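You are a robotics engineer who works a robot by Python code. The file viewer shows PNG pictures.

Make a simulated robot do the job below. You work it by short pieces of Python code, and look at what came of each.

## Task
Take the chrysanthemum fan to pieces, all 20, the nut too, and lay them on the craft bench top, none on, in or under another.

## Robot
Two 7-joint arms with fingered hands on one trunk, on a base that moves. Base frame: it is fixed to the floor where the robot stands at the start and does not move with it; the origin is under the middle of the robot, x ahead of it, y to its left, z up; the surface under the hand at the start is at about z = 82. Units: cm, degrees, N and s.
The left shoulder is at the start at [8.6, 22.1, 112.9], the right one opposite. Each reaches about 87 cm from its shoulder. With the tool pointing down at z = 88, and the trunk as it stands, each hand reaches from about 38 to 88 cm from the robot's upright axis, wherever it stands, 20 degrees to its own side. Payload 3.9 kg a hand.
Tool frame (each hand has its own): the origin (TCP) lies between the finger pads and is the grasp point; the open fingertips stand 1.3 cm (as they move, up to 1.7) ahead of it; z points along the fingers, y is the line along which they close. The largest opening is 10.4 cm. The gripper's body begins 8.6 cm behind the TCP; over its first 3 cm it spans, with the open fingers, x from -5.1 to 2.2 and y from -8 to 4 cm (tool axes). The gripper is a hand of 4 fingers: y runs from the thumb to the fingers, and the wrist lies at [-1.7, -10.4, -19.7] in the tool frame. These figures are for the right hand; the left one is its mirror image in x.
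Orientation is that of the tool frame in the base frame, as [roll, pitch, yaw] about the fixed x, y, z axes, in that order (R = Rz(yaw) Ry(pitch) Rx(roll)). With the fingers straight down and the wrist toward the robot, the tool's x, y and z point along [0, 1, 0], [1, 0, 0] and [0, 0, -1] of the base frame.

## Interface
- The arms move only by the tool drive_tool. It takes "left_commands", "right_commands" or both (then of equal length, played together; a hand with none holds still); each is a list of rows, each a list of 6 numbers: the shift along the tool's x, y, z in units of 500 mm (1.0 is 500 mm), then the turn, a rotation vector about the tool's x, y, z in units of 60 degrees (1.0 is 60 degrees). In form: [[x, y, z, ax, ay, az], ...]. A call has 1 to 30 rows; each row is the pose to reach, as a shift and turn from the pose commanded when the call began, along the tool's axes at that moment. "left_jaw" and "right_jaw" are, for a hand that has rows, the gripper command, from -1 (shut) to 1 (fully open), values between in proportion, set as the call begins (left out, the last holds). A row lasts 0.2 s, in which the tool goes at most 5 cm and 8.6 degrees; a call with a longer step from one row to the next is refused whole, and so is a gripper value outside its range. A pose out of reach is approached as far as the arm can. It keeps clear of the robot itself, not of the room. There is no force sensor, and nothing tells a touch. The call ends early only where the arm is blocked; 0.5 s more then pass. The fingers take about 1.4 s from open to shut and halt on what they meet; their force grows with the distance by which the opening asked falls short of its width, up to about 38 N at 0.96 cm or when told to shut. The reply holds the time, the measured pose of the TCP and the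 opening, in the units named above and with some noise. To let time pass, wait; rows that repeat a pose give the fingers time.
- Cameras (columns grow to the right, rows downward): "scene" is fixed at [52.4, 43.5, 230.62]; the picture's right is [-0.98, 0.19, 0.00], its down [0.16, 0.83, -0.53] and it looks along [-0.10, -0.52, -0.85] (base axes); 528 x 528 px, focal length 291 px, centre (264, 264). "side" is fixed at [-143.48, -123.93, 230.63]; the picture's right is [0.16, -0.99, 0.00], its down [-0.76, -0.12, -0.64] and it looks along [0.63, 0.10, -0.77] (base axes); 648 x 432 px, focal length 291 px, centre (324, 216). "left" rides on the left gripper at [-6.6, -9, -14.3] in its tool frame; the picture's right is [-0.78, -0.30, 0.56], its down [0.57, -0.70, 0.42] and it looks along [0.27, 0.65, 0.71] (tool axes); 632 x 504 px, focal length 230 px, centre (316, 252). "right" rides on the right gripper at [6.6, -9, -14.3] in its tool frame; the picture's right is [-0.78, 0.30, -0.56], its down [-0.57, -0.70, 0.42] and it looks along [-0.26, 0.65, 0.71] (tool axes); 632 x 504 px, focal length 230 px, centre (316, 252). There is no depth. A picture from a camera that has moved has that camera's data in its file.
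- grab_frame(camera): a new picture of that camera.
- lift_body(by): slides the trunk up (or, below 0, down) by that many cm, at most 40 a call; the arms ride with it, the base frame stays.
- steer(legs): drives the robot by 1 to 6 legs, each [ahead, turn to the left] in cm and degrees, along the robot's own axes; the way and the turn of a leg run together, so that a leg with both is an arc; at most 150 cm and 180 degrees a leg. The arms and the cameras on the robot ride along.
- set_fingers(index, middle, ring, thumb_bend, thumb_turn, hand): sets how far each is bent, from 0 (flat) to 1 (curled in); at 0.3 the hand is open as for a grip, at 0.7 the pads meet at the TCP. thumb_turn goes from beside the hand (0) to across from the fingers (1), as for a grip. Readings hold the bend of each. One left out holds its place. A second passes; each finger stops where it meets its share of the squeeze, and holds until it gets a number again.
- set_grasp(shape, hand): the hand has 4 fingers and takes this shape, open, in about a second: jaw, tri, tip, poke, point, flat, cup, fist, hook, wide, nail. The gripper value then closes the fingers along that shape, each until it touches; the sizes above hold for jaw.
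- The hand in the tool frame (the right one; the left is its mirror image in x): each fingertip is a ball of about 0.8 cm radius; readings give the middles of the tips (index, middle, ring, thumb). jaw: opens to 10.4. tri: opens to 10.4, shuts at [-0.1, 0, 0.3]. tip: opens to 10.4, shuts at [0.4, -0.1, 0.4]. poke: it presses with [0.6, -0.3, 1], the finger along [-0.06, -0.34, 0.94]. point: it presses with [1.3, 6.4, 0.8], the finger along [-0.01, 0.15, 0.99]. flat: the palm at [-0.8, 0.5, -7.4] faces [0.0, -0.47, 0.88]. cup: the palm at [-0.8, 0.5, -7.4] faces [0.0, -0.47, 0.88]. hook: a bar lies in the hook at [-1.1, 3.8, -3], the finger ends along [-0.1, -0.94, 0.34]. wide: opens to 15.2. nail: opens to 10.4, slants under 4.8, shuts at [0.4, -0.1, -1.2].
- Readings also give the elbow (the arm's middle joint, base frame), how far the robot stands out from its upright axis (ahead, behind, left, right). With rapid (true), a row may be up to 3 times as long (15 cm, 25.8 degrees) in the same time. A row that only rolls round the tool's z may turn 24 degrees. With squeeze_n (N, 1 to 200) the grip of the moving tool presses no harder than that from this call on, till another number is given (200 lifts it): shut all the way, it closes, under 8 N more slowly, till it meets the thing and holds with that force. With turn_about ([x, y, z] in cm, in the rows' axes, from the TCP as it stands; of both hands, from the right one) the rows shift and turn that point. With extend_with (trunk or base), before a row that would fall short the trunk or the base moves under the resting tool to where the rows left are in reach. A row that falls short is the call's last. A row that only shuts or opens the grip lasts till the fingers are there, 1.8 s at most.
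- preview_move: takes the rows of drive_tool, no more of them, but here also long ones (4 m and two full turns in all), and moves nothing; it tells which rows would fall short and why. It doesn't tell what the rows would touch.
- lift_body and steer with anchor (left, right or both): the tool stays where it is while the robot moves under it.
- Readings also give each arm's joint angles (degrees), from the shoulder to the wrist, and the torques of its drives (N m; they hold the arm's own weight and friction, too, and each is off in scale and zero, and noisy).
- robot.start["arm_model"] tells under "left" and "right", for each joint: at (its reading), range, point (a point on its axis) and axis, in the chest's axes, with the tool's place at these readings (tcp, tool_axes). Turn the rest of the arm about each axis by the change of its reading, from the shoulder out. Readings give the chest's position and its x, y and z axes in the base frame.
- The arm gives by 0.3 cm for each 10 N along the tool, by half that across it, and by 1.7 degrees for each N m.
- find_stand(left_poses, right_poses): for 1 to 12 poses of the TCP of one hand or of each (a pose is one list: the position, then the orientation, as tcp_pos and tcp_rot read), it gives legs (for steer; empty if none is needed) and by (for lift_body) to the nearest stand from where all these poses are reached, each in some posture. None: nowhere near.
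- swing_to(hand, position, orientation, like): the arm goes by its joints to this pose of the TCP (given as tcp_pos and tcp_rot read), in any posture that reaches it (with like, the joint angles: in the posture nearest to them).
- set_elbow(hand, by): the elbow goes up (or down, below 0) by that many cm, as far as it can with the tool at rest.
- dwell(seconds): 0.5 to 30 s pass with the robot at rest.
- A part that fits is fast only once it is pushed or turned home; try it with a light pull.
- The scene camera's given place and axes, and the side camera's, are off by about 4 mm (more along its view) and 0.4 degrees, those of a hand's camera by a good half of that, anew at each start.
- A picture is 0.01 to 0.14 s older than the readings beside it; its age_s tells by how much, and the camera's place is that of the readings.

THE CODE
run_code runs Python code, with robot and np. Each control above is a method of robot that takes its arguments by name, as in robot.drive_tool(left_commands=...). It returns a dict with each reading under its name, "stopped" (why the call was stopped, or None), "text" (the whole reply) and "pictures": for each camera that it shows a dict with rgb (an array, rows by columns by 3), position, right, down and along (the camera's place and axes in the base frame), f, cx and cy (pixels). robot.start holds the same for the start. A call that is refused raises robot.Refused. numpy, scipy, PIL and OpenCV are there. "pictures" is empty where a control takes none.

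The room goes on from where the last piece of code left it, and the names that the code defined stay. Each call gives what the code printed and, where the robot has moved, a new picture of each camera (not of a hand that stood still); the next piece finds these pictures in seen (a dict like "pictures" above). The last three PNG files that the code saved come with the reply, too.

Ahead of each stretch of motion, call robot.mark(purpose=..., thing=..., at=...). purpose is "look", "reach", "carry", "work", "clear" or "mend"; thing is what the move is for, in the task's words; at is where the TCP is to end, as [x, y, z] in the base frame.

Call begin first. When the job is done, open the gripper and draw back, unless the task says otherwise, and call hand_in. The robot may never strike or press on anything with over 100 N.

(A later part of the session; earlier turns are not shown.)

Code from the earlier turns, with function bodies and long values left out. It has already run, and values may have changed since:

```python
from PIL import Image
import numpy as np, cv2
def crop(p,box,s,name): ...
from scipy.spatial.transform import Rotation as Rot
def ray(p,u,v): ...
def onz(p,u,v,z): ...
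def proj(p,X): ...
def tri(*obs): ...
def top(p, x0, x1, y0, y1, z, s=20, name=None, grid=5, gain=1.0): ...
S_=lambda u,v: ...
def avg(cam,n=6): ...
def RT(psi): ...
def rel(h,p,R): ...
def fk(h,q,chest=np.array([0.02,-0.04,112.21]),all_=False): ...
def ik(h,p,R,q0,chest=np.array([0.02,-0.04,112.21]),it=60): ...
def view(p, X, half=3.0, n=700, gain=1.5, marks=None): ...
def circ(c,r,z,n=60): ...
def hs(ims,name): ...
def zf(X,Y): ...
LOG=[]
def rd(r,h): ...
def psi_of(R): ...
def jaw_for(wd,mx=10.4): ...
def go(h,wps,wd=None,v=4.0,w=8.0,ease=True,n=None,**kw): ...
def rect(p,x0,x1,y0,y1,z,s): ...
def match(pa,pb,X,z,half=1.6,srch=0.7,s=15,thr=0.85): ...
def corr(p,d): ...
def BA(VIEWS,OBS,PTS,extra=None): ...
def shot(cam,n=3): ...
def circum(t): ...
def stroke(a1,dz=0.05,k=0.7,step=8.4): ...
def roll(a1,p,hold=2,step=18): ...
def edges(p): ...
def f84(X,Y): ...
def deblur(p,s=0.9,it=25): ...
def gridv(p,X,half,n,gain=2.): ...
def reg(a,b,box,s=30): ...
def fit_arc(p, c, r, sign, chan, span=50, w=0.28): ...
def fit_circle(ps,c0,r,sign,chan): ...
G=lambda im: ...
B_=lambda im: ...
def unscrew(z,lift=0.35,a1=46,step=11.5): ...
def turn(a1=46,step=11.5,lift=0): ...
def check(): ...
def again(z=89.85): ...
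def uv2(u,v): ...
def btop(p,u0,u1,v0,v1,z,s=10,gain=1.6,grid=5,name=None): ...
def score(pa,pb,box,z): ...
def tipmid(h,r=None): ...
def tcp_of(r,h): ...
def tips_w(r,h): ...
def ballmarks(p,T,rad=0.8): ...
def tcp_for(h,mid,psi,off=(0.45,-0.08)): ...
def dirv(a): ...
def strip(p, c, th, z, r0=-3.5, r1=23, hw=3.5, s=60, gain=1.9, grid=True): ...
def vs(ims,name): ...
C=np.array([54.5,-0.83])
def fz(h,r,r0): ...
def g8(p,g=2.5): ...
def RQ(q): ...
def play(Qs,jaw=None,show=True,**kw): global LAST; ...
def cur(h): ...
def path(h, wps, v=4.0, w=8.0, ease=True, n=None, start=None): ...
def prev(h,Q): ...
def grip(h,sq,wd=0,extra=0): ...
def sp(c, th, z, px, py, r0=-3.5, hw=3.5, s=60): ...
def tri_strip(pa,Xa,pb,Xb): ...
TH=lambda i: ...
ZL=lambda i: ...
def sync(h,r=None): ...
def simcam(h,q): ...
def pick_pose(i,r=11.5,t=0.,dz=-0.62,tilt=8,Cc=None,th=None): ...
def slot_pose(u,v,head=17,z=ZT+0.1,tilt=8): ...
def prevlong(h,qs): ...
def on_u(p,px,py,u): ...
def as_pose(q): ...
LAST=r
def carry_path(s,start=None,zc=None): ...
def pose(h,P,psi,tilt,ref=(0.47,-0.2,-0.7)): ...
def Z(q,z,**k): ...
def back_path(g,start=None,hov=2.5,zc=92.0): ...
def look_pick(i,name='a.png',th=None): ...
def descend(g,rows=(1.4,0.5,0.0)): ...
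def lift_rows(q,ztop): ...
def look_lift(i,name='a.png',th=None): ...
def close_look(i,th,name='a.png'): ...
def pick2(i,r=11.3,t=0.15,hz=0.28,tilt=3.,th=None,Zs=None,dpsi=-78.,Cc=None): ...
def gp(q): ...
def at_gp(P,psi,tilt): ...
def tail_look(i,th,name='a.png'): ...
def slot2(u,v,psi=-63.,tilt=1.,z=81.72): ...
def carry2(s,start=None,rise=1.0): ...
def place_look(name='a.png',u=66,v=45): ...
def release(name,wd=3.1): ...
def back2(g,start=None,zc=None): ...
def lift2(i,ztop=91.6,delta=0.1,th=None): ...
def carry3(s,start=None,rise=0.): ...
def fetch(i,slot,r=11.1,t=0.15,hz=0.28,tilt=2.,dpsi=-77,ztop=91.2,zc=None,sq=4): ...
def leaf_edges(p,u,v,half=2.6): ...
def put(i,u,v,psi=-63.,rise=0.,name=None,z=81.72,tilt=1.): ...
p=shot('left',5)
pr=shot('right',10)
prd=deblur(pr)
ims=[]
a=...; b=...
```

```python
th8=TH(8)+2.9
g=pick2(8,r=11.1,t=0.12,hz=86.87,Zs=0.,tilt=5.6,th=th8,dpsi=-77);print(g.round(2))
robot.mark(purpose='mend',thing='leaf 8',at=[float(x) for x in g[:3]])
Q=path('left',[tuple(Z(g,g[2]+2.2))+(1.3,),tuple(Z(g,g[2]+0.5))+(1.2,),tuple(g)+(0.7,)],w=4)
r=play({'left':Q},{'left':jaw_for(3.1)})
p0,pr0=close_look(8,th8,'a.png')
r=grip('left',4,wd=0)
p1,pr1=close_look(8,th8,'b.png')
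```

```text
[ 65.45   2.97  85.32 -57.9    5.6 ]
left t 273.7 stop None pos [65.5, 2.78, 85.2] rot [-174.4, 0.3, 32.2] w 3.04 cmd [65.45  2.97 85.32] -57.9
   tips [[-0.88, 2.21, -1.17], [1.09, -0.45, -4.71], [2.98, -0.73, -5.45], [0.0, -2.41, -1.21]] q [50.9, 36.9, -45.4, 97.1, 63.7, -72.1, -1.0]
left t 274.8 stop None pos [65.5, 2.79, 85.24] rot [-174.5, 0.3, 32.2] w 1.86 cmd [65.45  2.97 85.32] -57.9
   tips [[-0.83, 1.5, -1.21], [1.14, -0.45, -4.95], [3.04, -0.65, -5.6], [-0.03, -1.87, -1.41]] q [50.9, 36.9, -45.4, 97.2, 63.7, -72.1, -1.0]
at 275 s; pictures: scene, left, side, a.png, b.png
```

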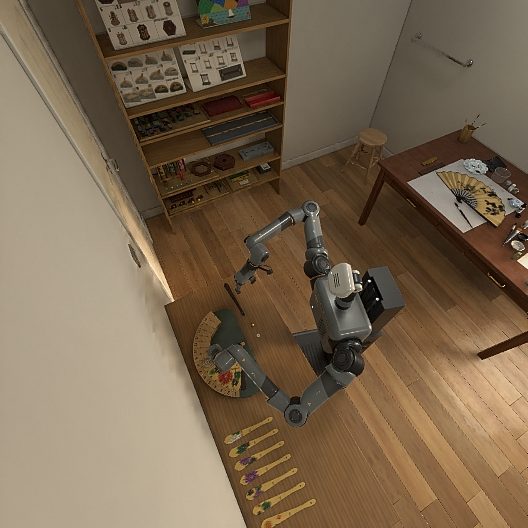

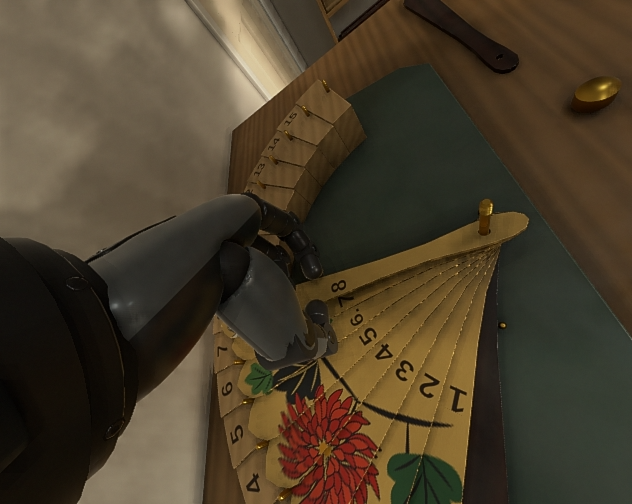

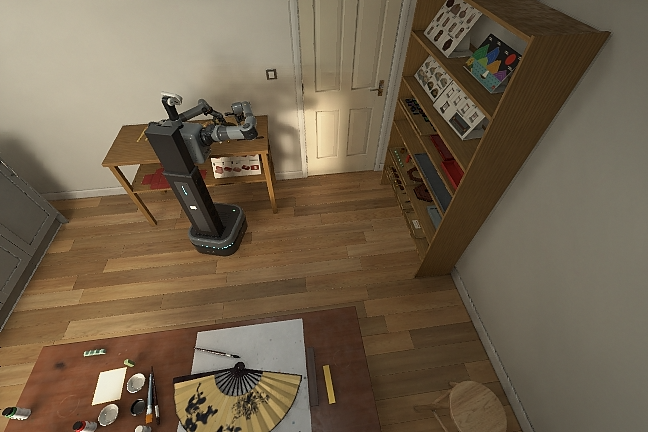

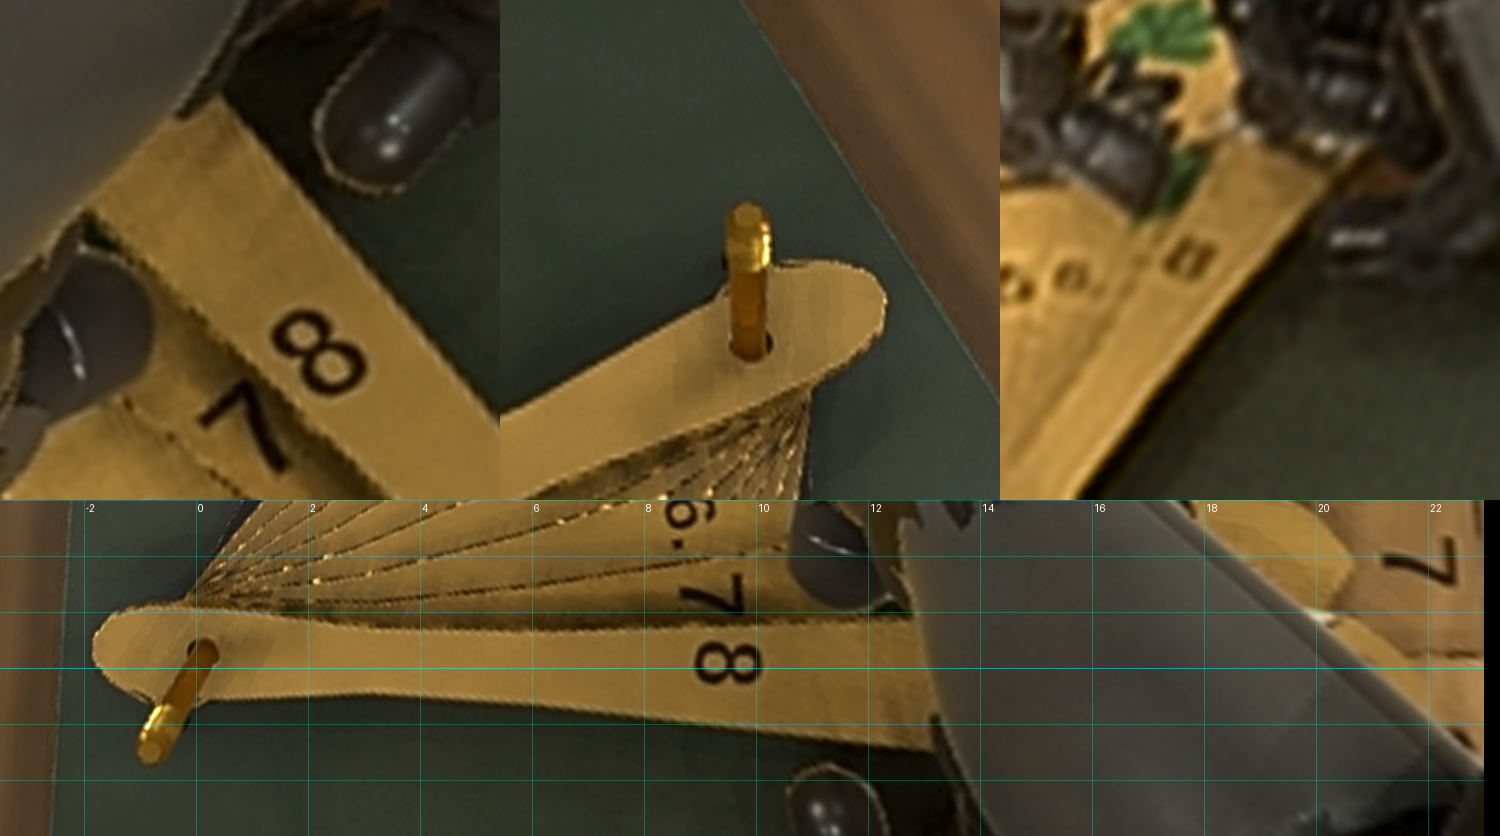

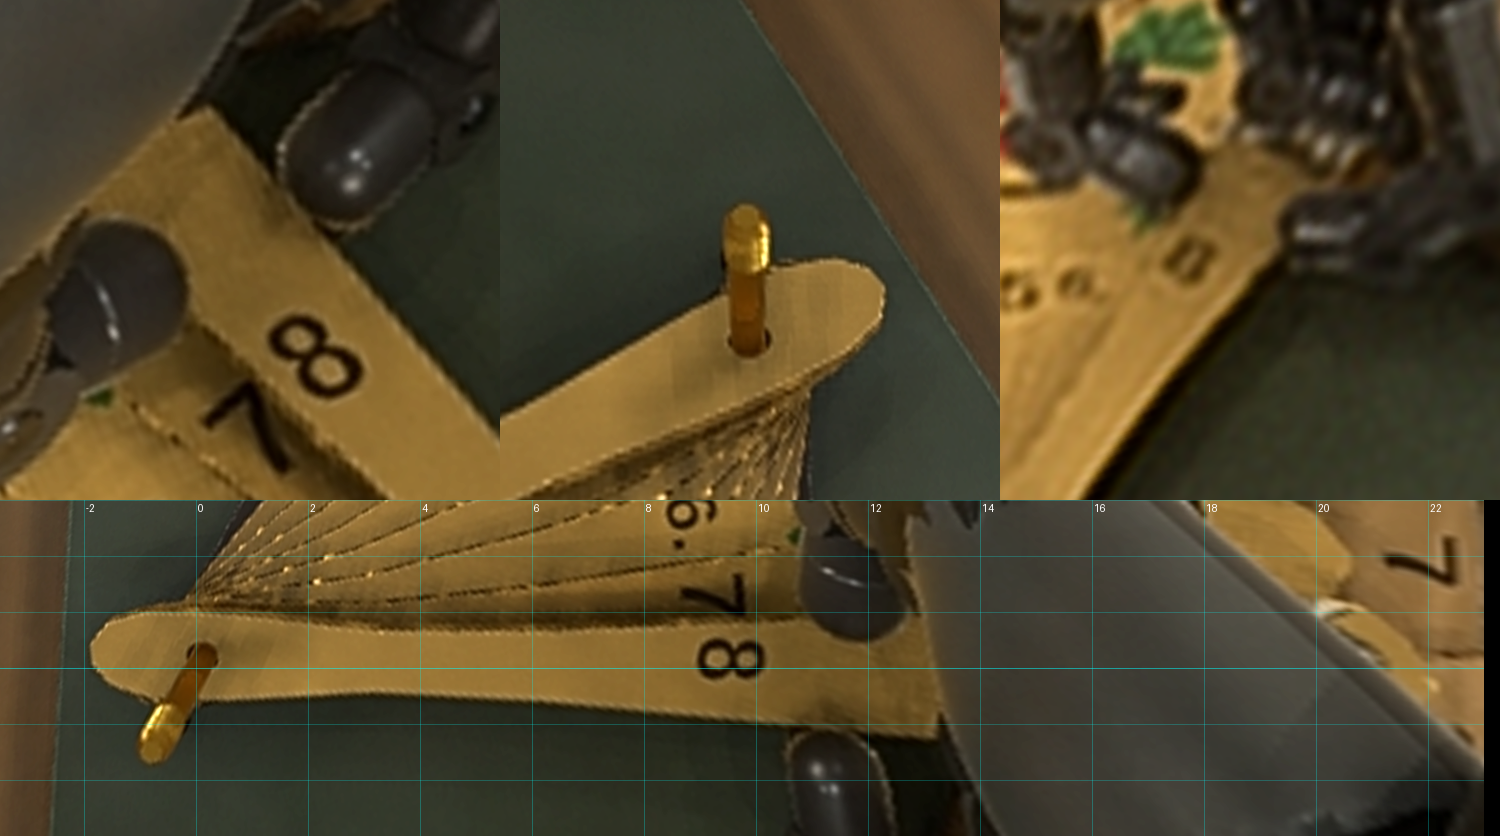

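```python
q=cur('left');P0=gp(q)
r=play({'left':np.array([at_gp(P0+[0,0,-0.22],q[3],q[4])])},squeeze_n=5)
p1,pr1=close_look(8,th8,'b.png')
```

```text
left t 275.5 stop None pos [65.45, 3.05, 85.34] rot [-174.5, 0.1, 32.1] w 1.65 cmd [65.45  2.97 85.1 ] -57.9
   tips [[-0.83, 1.5, -1.21], [1.13, -0.28, -5.56], [3.02, -0.55, -6.16], [-0.11, -1.76, -1.4]] q [50.8, 36.9, -45.4, 97.1, 63.7, -72.0, -1.1]
at 276 s; pictures: scene, side, b.png
```

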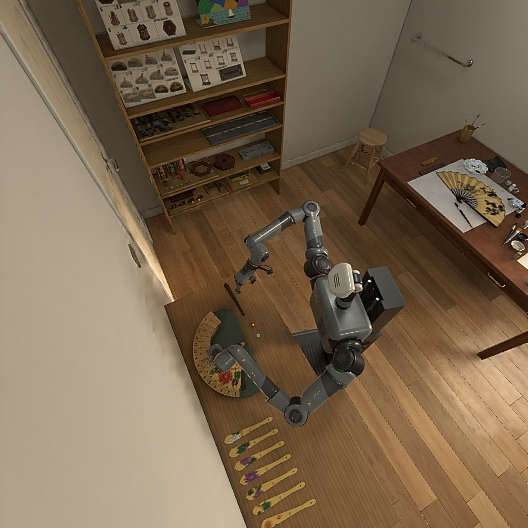

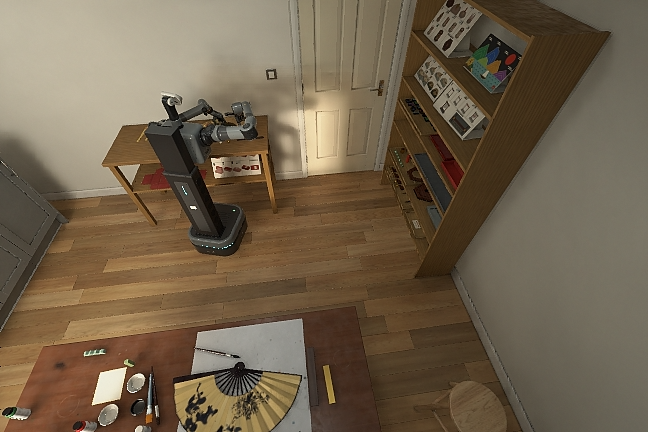

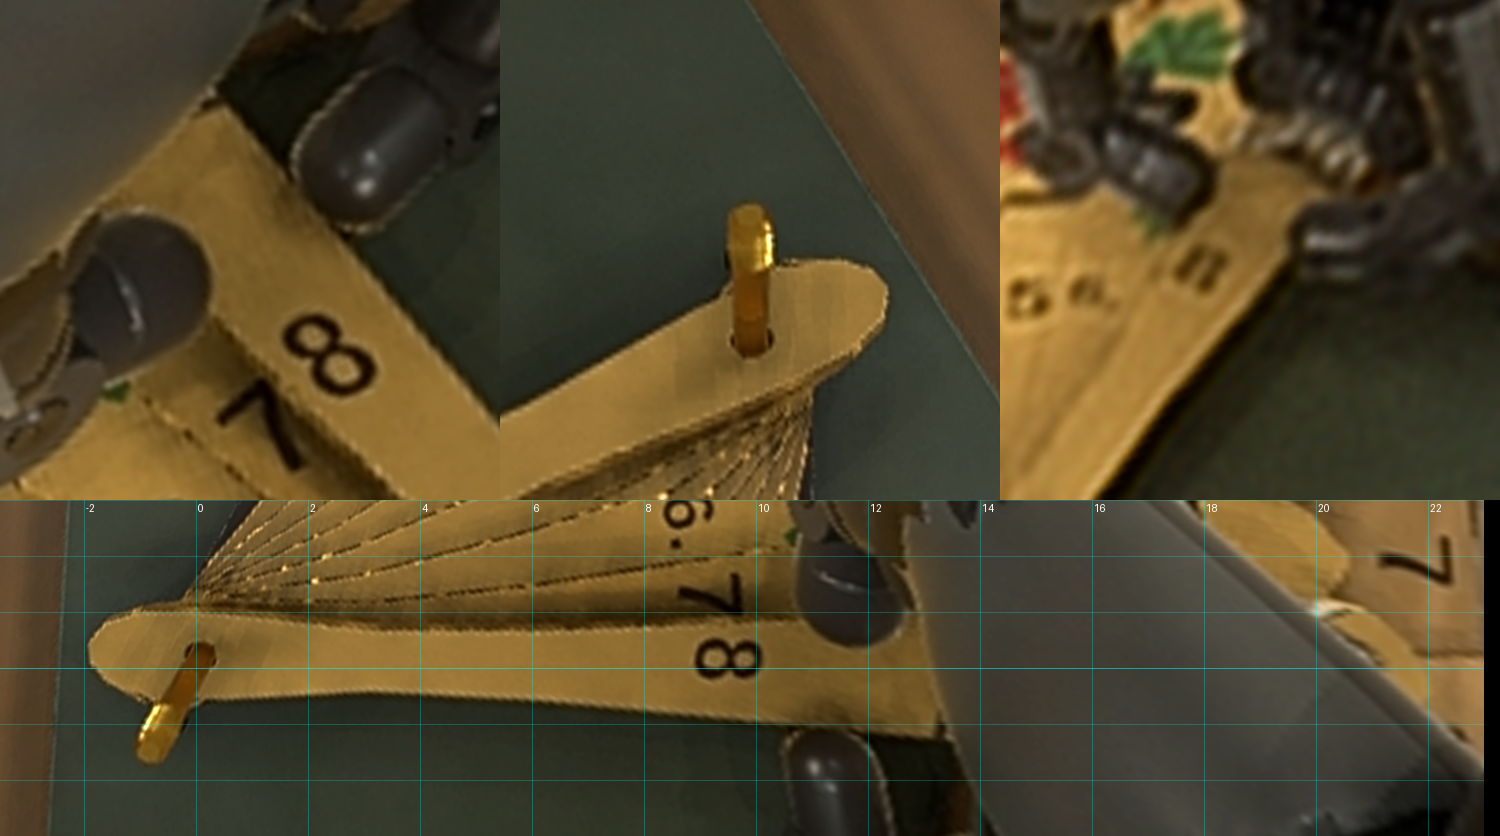

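```python
e=np.r_[-dirv(th8),0]
robot.mark(purpose='carry',thing='leaf 8',at=[float(x) for x in slot2(66.5,12.7)[:3]])
Q=np.array([at_gp(P0+[0,0,dz]+d*e,q[3],t) for dz,d,t in((0.2,0,4),(0.6,0.02,1),(1.1,0.05,-2))])
r=play({'left':Q},squeeze_n=4)
p2,pr2=close_look(8,th8,'c.png')
```

```text
left t 276.5 stop None pos [65.37, 2.77, 86.29] rot [178.1, -0.2, 32.2] w 1.51 cmd [65.46  2.86 86.46] -57.9
   tips [[-0.81, 1.32, -1.21], [1.1, -0.34, -5.4], [3.01, -0.55, -6.08], [-0.13, -1.9, -1.24]] q [46.3, 39.2, -42.2, 102.0, 62.8, -66.3, -1.8]
at 277 s; pictures: scene, left, side, c.png
```

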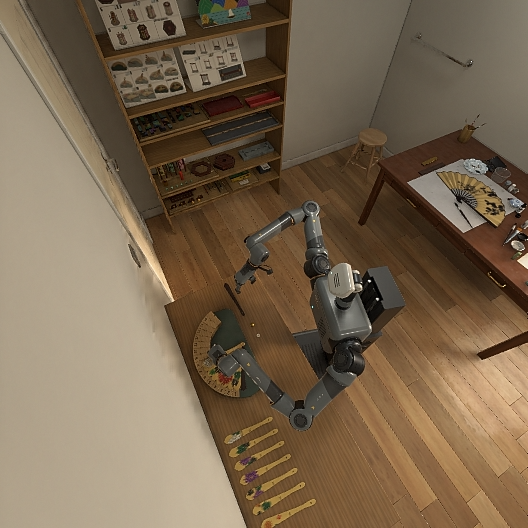

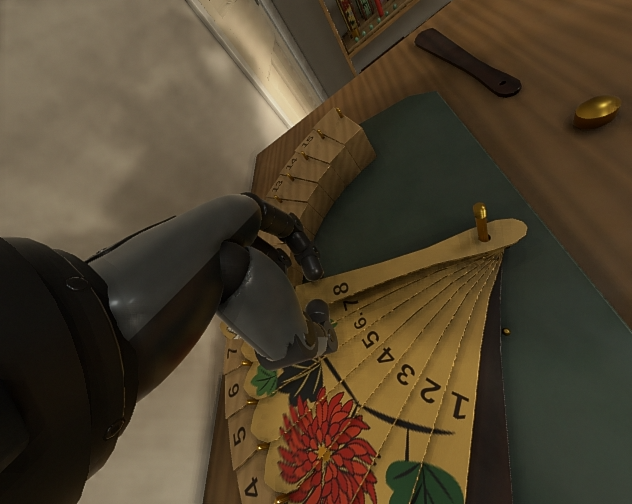

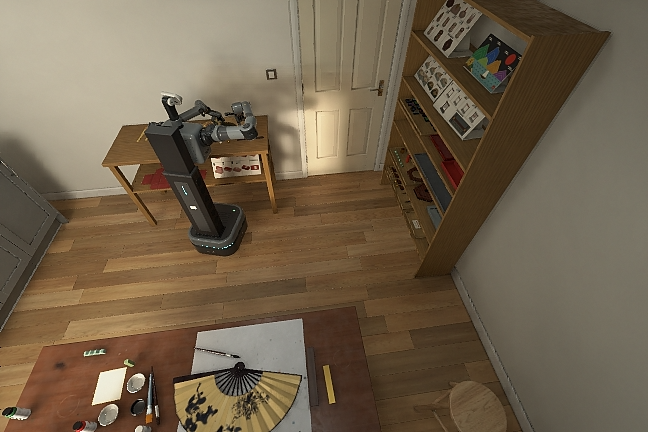

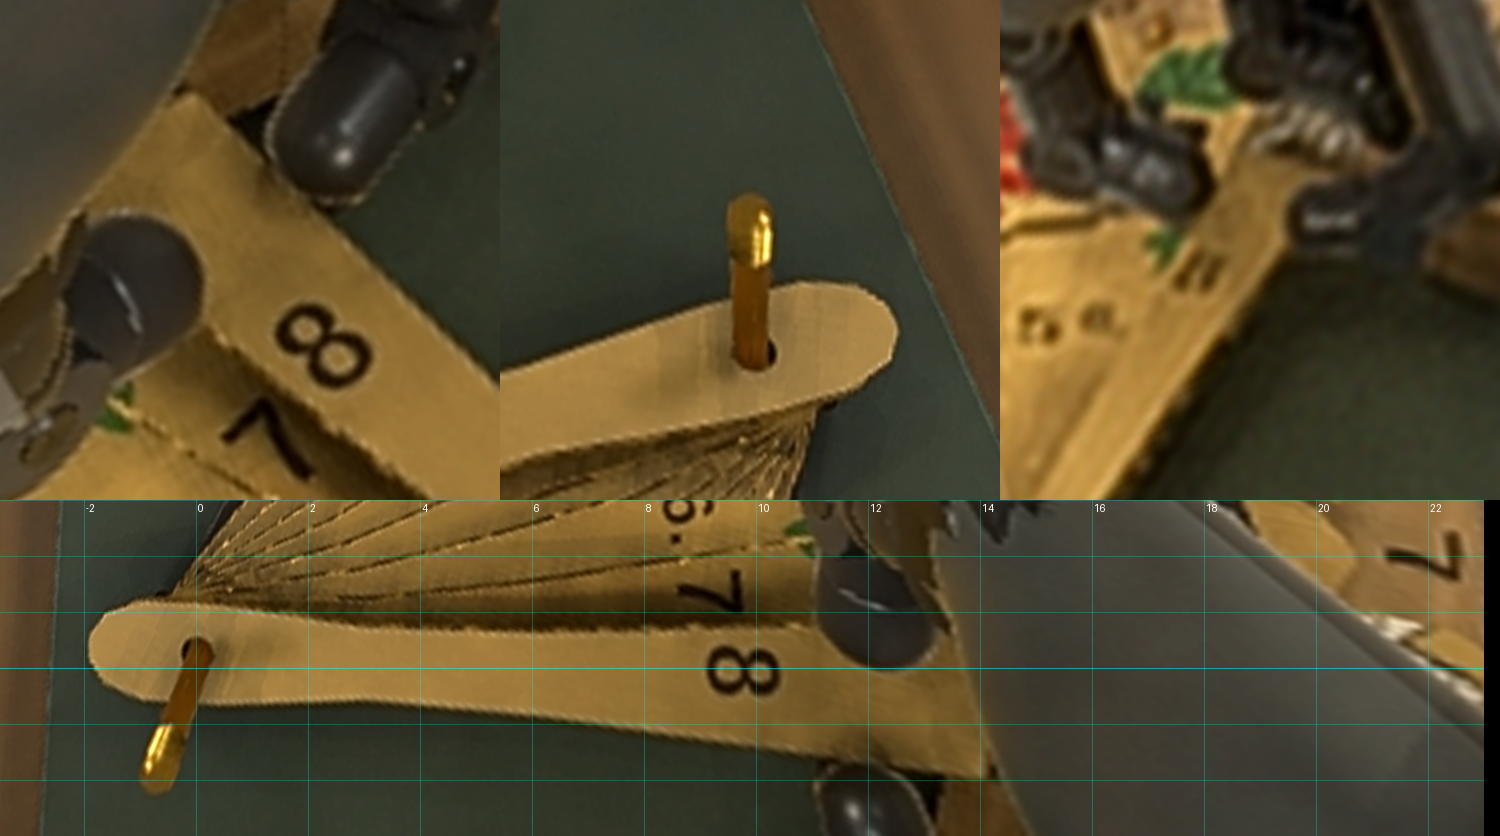

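```python
q=cur('left');P1=gp(q)
Q=np.array([at_gp(P1+[0,0,dz]+d*e,q[3],t) for dz,d,t in((0.7,0.02,-1),(1.6,0.03,0),(2.5,0.03,0),(3.4,0.03,0),(4.3,0.03,0),(5.2,0.03,0))])
r=play({'left':Q})
p,pr=tail_look(8,th8)
```

```text
left t 278.2 stop None pos [65.45, 2.92, 91.64] rot [-179.9, 0.1, 32.4] w 1.26 cmd [65.41  2.87 91.65] -57.9
   tips [[-0.79, 1.04, -1.27], [1.1, -0.34, -5.4], [3.01, -0.55, -6.08], [0.0, -1.54, -1.49]] q [51.7, 39.8, -39.7, 102.4, 66.8, -73.1, 0.4]
at 278 s; pictures: scene, left, side, a.png
```

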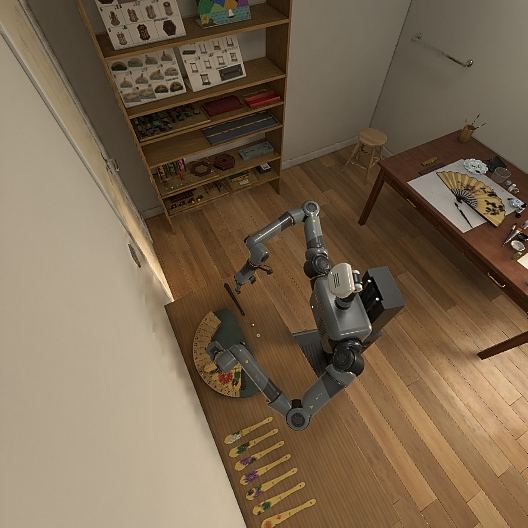

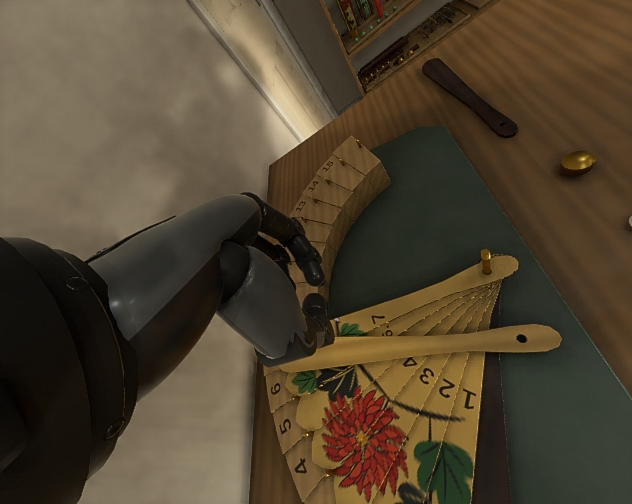

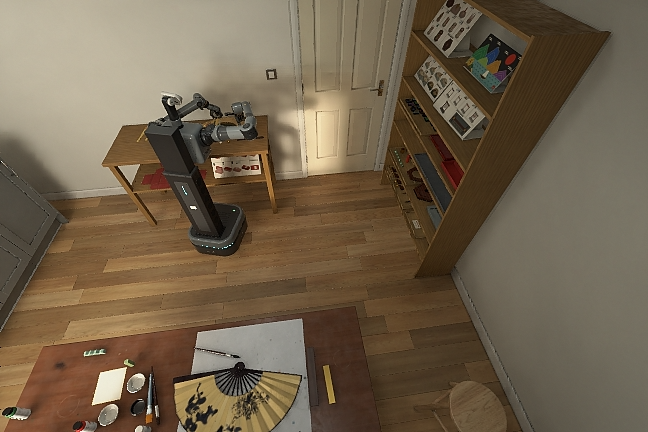

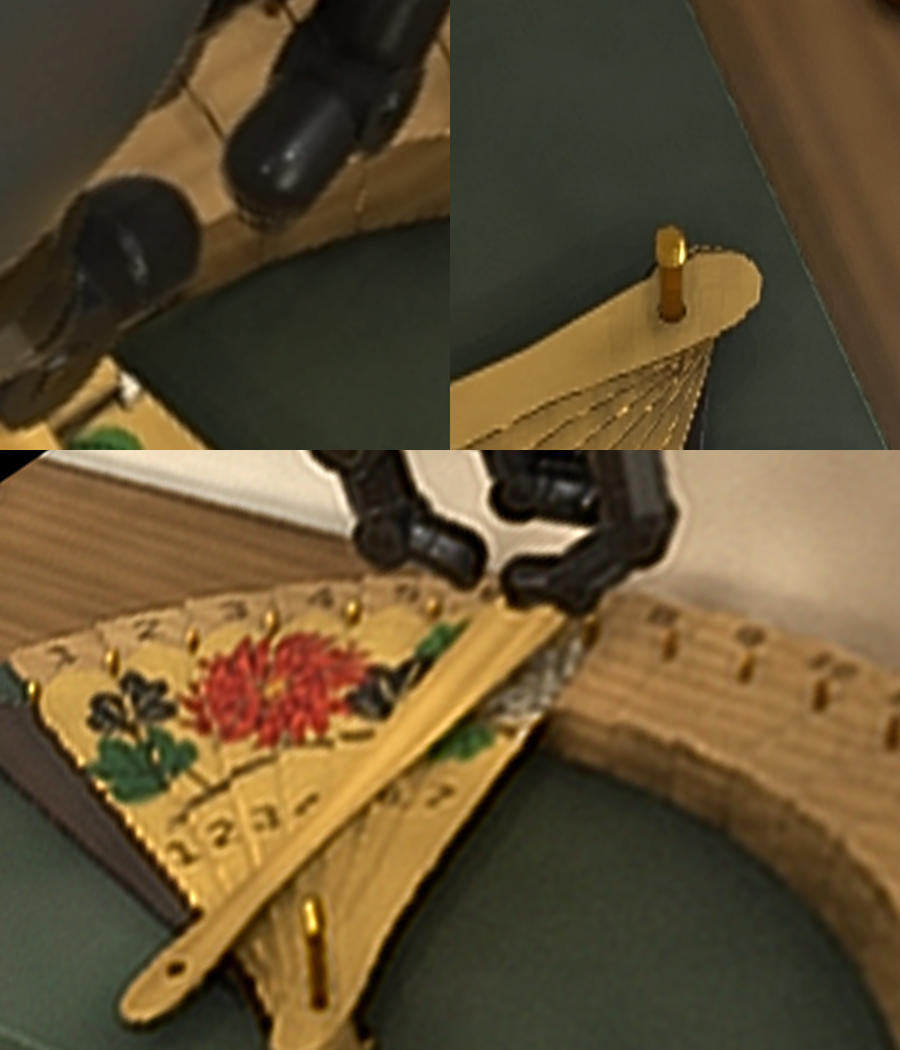

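```python
p=shot('left',5);pr=shot('right',10);ps=shot('scene',4);prd=deblur(pr)
a=Image.fromarray(cv2.resize(np.clip(p['rgb'][220:504,230:600]*1.7,0,255).astype(np.uint8),None,fx=3.4,fy=3.4,interpolation=cv2.INTER_CUBIC));a.save('a.png')
b=Image.fromarray(cv2.resize(np.clip(prd['rgb']*1.3,0,255).astype(np.uint8),None,fx=2,fy=2,interpolation=cv2.INTER_CUBIC));b.save('b.png')
print(proj(pr,np.r_[C,86]),proj(pr,np.r_[C+20*dirv(20),86]))
```

```text
[179.57911328 161.88170682] [252.11406193 118.49130682]
at 278 s; pictures: a.png, b.png
```

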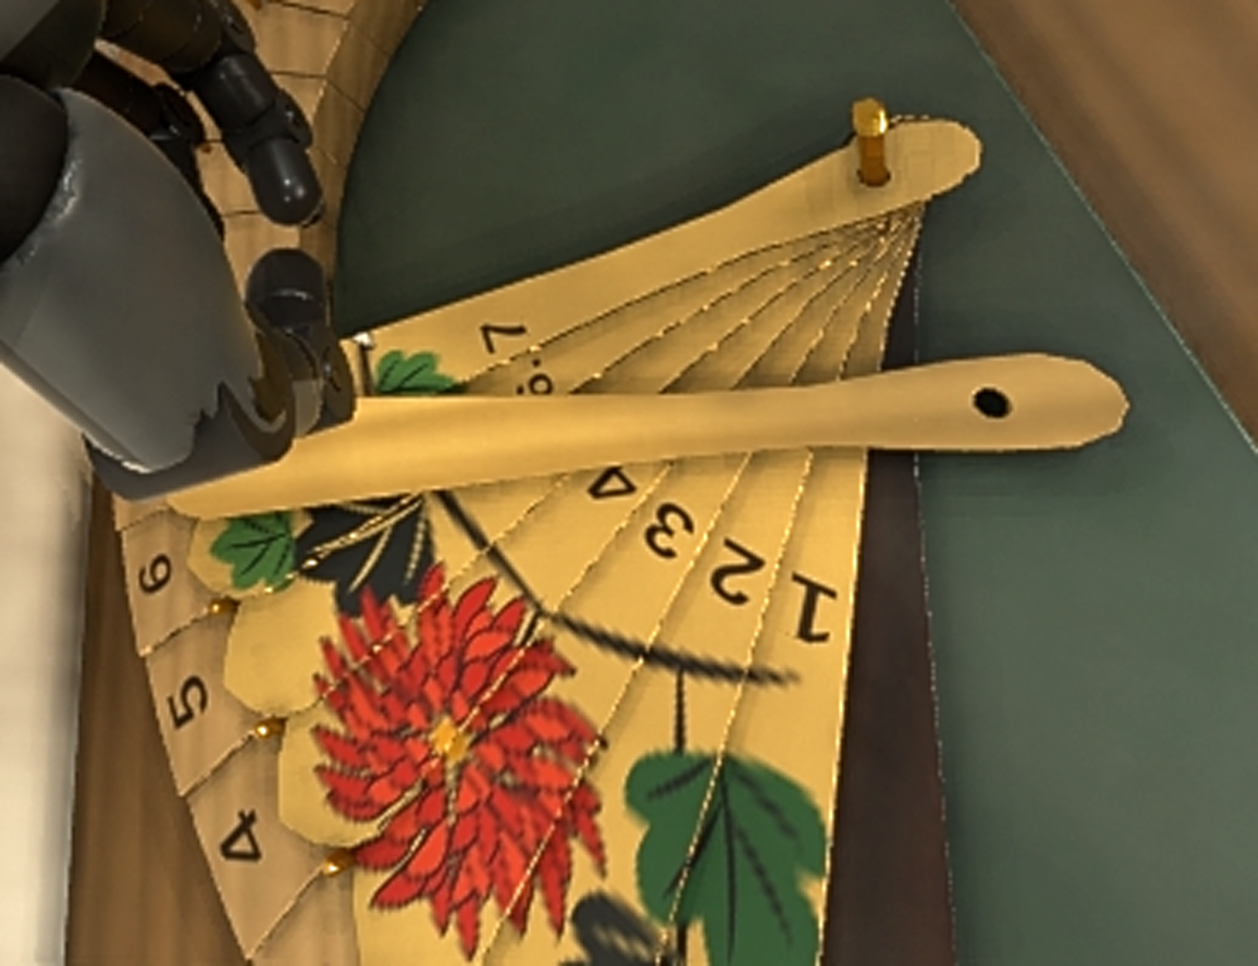

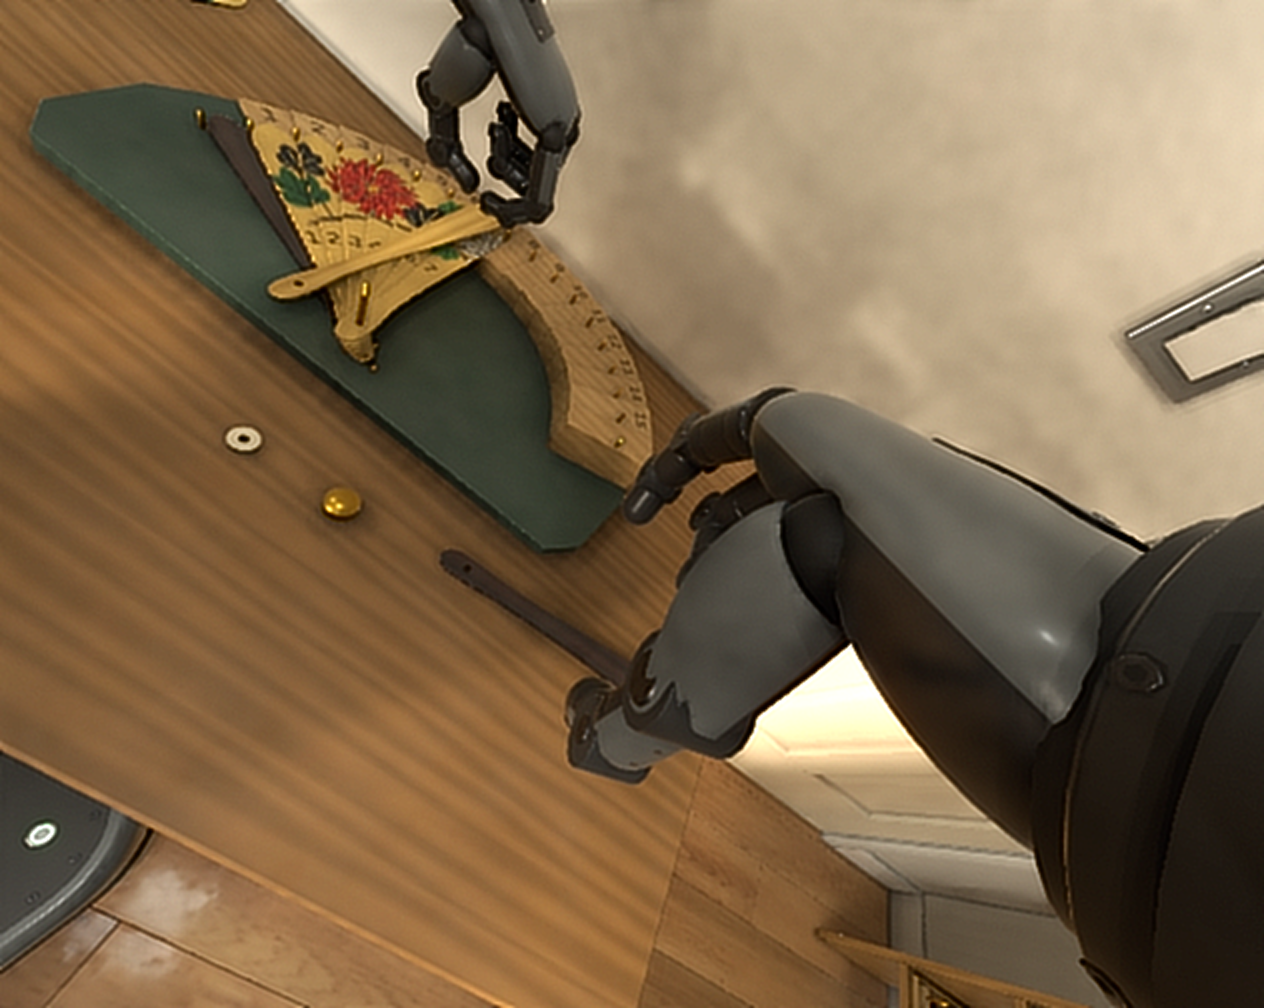

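```python
def L(x,y): return (p,x/3.4+230,y/3.4+220)
c=Image.fromarray(cv2.resize(np.clip(prd['rgb'][85:185,125:265]*1.4,0,255).astype(np.uint8),None,fx=9,fy=9,interpolation=cv2.INTER_CUBIC));c.save('a.png')
H,_=tri(L(992,402),(pr,149,141.5));print(H,_)
ims=[]
for z in (84.6,85.2,85.8,86.4):
    Hh=onz(*L(992,402),84.7)
    ims.append(Image.fromarray(np.hstack([np.array(strip(q_,Hh[:2],5.5,z,r0=-3,r1=22,hw=3.,s=28,gain=g_)) for q_,g_ in((p,1.7),(prd,1.3))])))
vs(ims,'b.png');print(Hh)
```

```text
[53.27  4.04 84.86] [0.05, 0.05]
[53.21559197  4.04288438 84.7       ]
at 278 s; pictures: a.png, b.png
```

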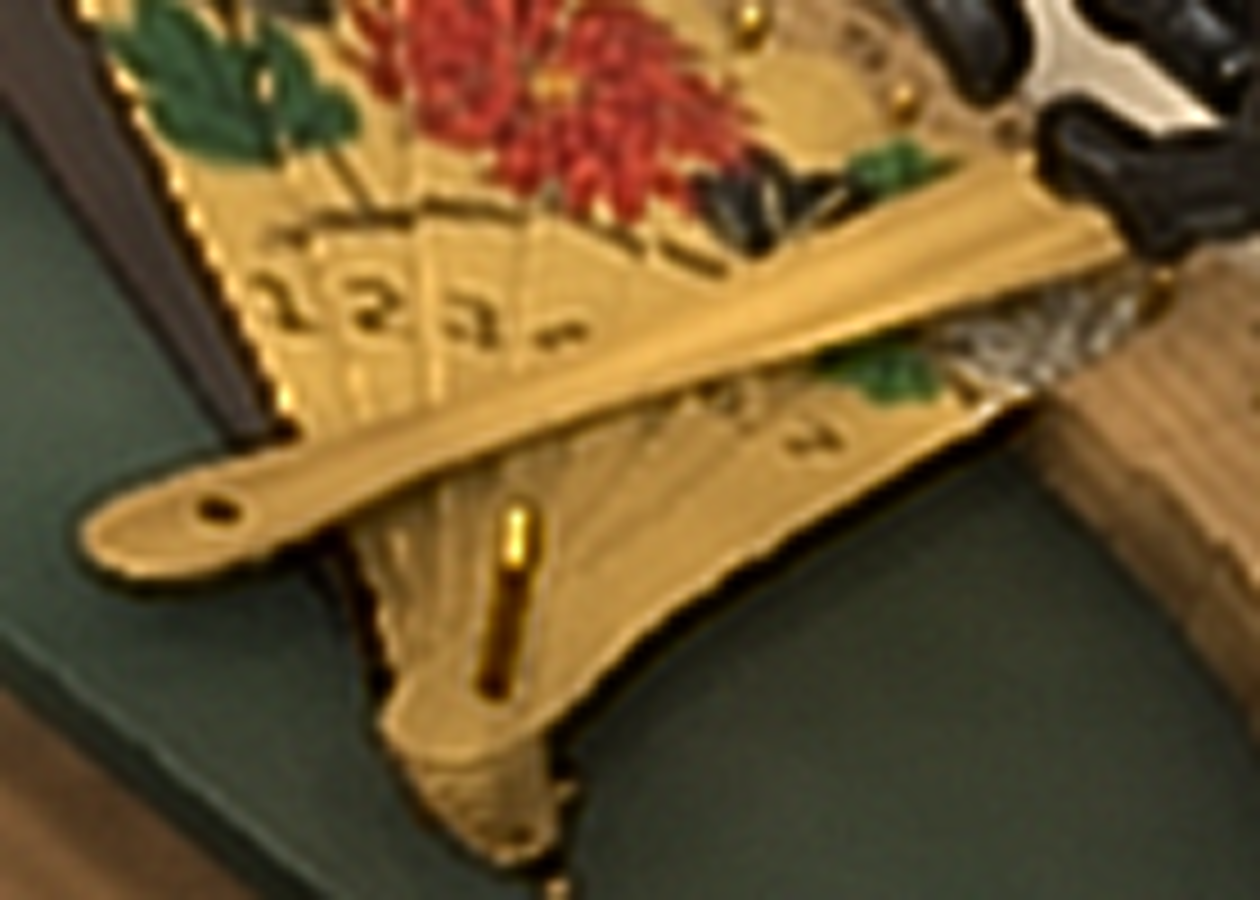

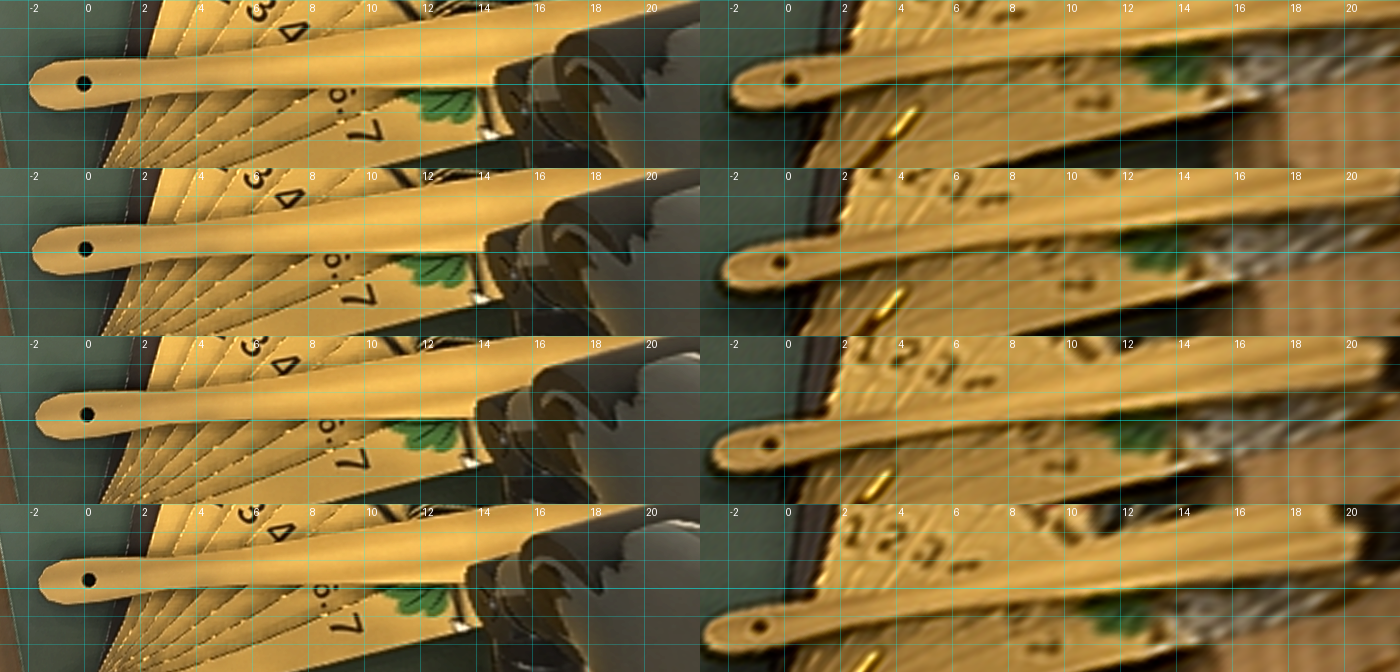

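```python
from scipy.optimize import least_squares
# right camera offset from the painted labels
def label_off(i):
    X=np.r_[C+9.1*dirv(TH(i)),ZL(i)]
    A=np.array(top(p,X[0]-1.0,X[0]+1.0,X[1]-0.9,X[1]+0.9,X[2],30,None,0,1.7)).astype(np.float32)[...,1]
    B=np.array(top(prd,X[0]-1.8,X[0]+1.8,X[1]-1.7,X[1]+1.7,X[2],30,None,0,1.3)).astype(np.float32)[...,1]
    m=cv2.matchTemplate(B,cv2.GaussianBlur(A,(0,0),4),cv2.TM_CCOEFF_NORMED);k=np.unravel_index(m.argmax(),m.shape)
    d=-(np.array(k)-24)/30;return proj(pr,X+np.r_[d,0])-proj(pr,X),m.max(),d
offs=[label_off(i) for i in(1,2,3,7)]
for o in offs: print(o)
dR=np.median([o[0] for o in offs],0)
RR=np.array([-2,-1.6,-1,0,1,3,6,8,10,11.5,14,16,18.5,19.5,21]);HW=np.array([0,.6,.85,.85,.79,.6,.67,.82,.98,1.1,1.27,1.42,1.6,1.45,0])
def Lp(x,y): return (x/3.4+230,y/3.4+220)
def Rp(x,y): return (x/9+125-dR[0],y/9+85-dR[1])
obs=[(p,Lp(*k),-1,0) for k in[(357,397),(560,395),(740,390),(850,377),(1000,354)]]+[(p,Lp(*k),1,-0.12) for k in[(205,517),(430,490),(670,462),(800,448),(1000,451)]]
obs+=[(pr,Rp(*k),1,0) for k in[(960,170),(770,255),(600,340),(430,410),(180,475)]]+[(pr,Rp(*k),-1,-0.12) for k in[(1120,262),(900,322),(700,375),(500,435),(340,515),(200,578)]]
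def LP(x): return x[:3],Rot.from_euler('ZYX',[x[3],-x[4],x[5]],degrees=True)
def res(x):
    o,R=LP(x);out=[]
    for cam,uv,sg,dz in obs:
        oo,d=ray(cam,*uv);ol=R.inv().apply(oo-o);dl=R.inv().apply(d);P=ol+dl*(dz-ol[2])/dl[2]
        out.append((P[1]-sg*np.interp(P[0],RR,HW))*(1 if cam is p else .6))
    for cam,uv in((p,Lp(992,402)),(pr,Rp(219,510))):
        out+=list((proj(cam,o)-uv)/12*(1 if cam is p else 1.2))
    return out
f=least_squares(res,[53.2,4,84.6,10,6,0]);print(f.x.round(2),np.round(f.fun,2))
def fan_h(P,top=7):
    z=83.55;k=-1
    for j in range(top+1):
        d=P[:2]-(C+[0.05,0.15]);r_=d@dirv(TH(j));t_=d@dirv(TH(j)+90)
        if -2<r_<21 and abs(t_)<np.interp(r_,RR,HW): z=ZL(j);k=j
    return z,k
o,R=LP(f.x)
for r_ in(1,2,3,5,7,9,10,11,12,13,15,17,19):
    s=f'{r_} '
    for t_ in(-1,1):
        hw=np.interp(r_,RR,HW);P=o+R.apply([r_,t_*hw,0]);P2=o+R.apply([r_,t_*(hw+0.5),0]);P3=o+R.apply([r_,t_*(hw+1.2),0]);z,k=fan_h(P);s+=f' | side {t_} top {P[2]:.2f} gap {P[2]-.24-z:.2f} over {k} out {fan_h(P2)[1]} {fan_h(P3)[1]}'
    print(s)
```

```text
(array([ 0.93672037, -0.93251474]), np.float32(0.8333431), array([0.23333333, 0.16666667]))
(array([ 1.21849441, -0.75528881]), np.float32(0.79243606), array([0.26666667, 0.13333333]))
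(array([ 1.14417968, -0.7489777 ]), np.float32(0.76152295), array([0.26666667, 0.13333333]))
(array([ 1.75221637, -0.17708888]), np.float32(0.9212685), array([0.33333333, 0.        ]))
[53.22  4.05 84.65 11.39  6.03 -9.6 ] [-0.02 -0.02  0.   -0.03 -0.04  0.02 -0.    0.09  0.02  0.04  0.03 -0.01
 -0.12 -0.12 -0.   -0.12  0.04  0.12  0.15  0.01 -0.05 -0.01  0.02 -0.01
  0.01]
1  | side -1 top 84.89 gap 1.10 over -1 out 0 0 | side 1 top 84.63 gap 0.84 over -1 out -1 -1
2  | side -1 top 84.98 gap 0.50 over 1 out 1 2 | side 1 top 84.75 gap 0.52 over 0 out 0 0
3  | side -1 top 85.07 gap 0.35 over 2 out 2 3 | side 1 top 84.87 gap 0.39 over 1 out 1 1
5  | side -1 top 85.29 gap 0.07 over 4 out 4 5 | side 1 top 85.07 gap 0.10 over 3 out 3 2
7  | side -1 top 85.51 gap 0.05 over 5 out 5 6 | side 1 top 85.27 gap 0.05 over 4 out 4 3
9  | side -1 top 85.75 gap 0.04 over 6 out 6 7 | side 1 top 85.45 gap -0.01 over 5 out 4 4
10  | side -1 top 85.87 gap 0.16 over 6 out 6 7 | side 1 top 85.54 gap 0.08 over 5 out 5 4
11  | side -1 top 85.99 gap 0.28 over 6 out 7 7 | side 1 top 85.63 gap 0.17 over 5 out 5 5
12  | side -1 top 86.10 gap 0.15 over 7 out 7 7 | side 1 top 85.73 gap 0.27 over 5 out 5 5
13  | side -1 top 86.22 gap 0.27 over 7 out 7 7 | side 1 top 85.82 gap 0.11 over 6 out 5 5
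15  | side -1 top 86.45 gap 0.50 over 7 out 7 7 | side 1 top 86.01 gap 0.30 over 6 out 6 5
17  | side -1 top 86.69 gap 0.74 over 7 out 7 -1 | side 1 top 86.19 gap 0.49 over 6 out 6 6
19  | side -1 top 86.90 gap 0.95 over 7 out 7 -1 | side 1 top 86.40 gap 0.69 over 6 out 6 6
at 278 s; pictures: none, as the robot has not moved
```

```python
Pm=o+R.apply([11.45,0,-0.1]);hd=f.x[3]
g=at_gp(Pm,hd-77,-10.);g[2]=86.06-RQ(g).apply([-0.85,1.4,-1.22])[2];print(Pm.round(2),g.round(2),gp(g).round(2))
robot.mark(purpose='mend',thing='leaf 8',at=[float(x) for x in g[:3]])
Q=path('left',[tuple(Z(g,g[2]+2.6))+(1.8,),tuple(Z(g,g[2]+0.5))+(1.2,),tuple(g)+(0.6,)],w=5)
tx=prev('left',Q);assert 'every row' in tx,tx
r=play({'left':Q},{'left':jaw_for(3.1)},squeeze_n=4)
def look_at(Hh,hd,z,name):
    p=shot('left',3);pr=shot('right',4);T=tips_w(LAST,'left');X=T[[0,3]].mean(0)-[0,0,0.6]
    a=view(p,X,3.0,500,gain=1.7)['rgb'];c=view(deblur(pr),X,4.0,500,gain=1.4)['rgb'];b=view(deblur(pr),X-3*np.r_[dirv(hd),0],12.0,500,gain=1.4)['rgb']
    vs([Image.fromarray(np.hstack([a,c,b])),strip(p,Hh[:2],hd,z,s=56,gain=1.6,hw=3)],name);return p,pr
_=look_at(o,hd,85.7,'a.png')
r=grip('left',4,wd=0)
_=look_at(o,hd,85.7,'b.png')
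```

```text
[64.4   6.29 85.76] [ 64.99   6.08  84.62 -65.61 -10.  ] [64.4   6.29 85.35]
left t 280.3 stop None pos [64.94, 6.1, 84.92] rot [170.0, 0.1, 24.5] w 3.09 cmd [64.99  6.08 84.62] -65.6
   tips [[-0.87, 2.23, -1.11], [1.11, -0.45, -4.56], [3.05, -0.68, -5.35], [-0.04, -2.47, -1.36]] q [38.3, 42.8, -35.2, 102.7, 73.7, -60.5, -20.0]
left t 281.4 stop None pos [64.93, 6.06, 84.77] rot [170.0, 0.1, 24.5] w 1.98 cmd [64.99  6.08 84.62] -65.6
   tips [[-0.75, 1.34, -1.28], [1.1, -0.43, -4.79], [3.01, -0.67, -5.56], [-0.12, -1.96, -1.42]] q [38.3, 42.7, -35.2, 102.7, 73.7, -60.4, -20.1]
at 281 s; pictures: scene, left, side, a.png, b.png
```

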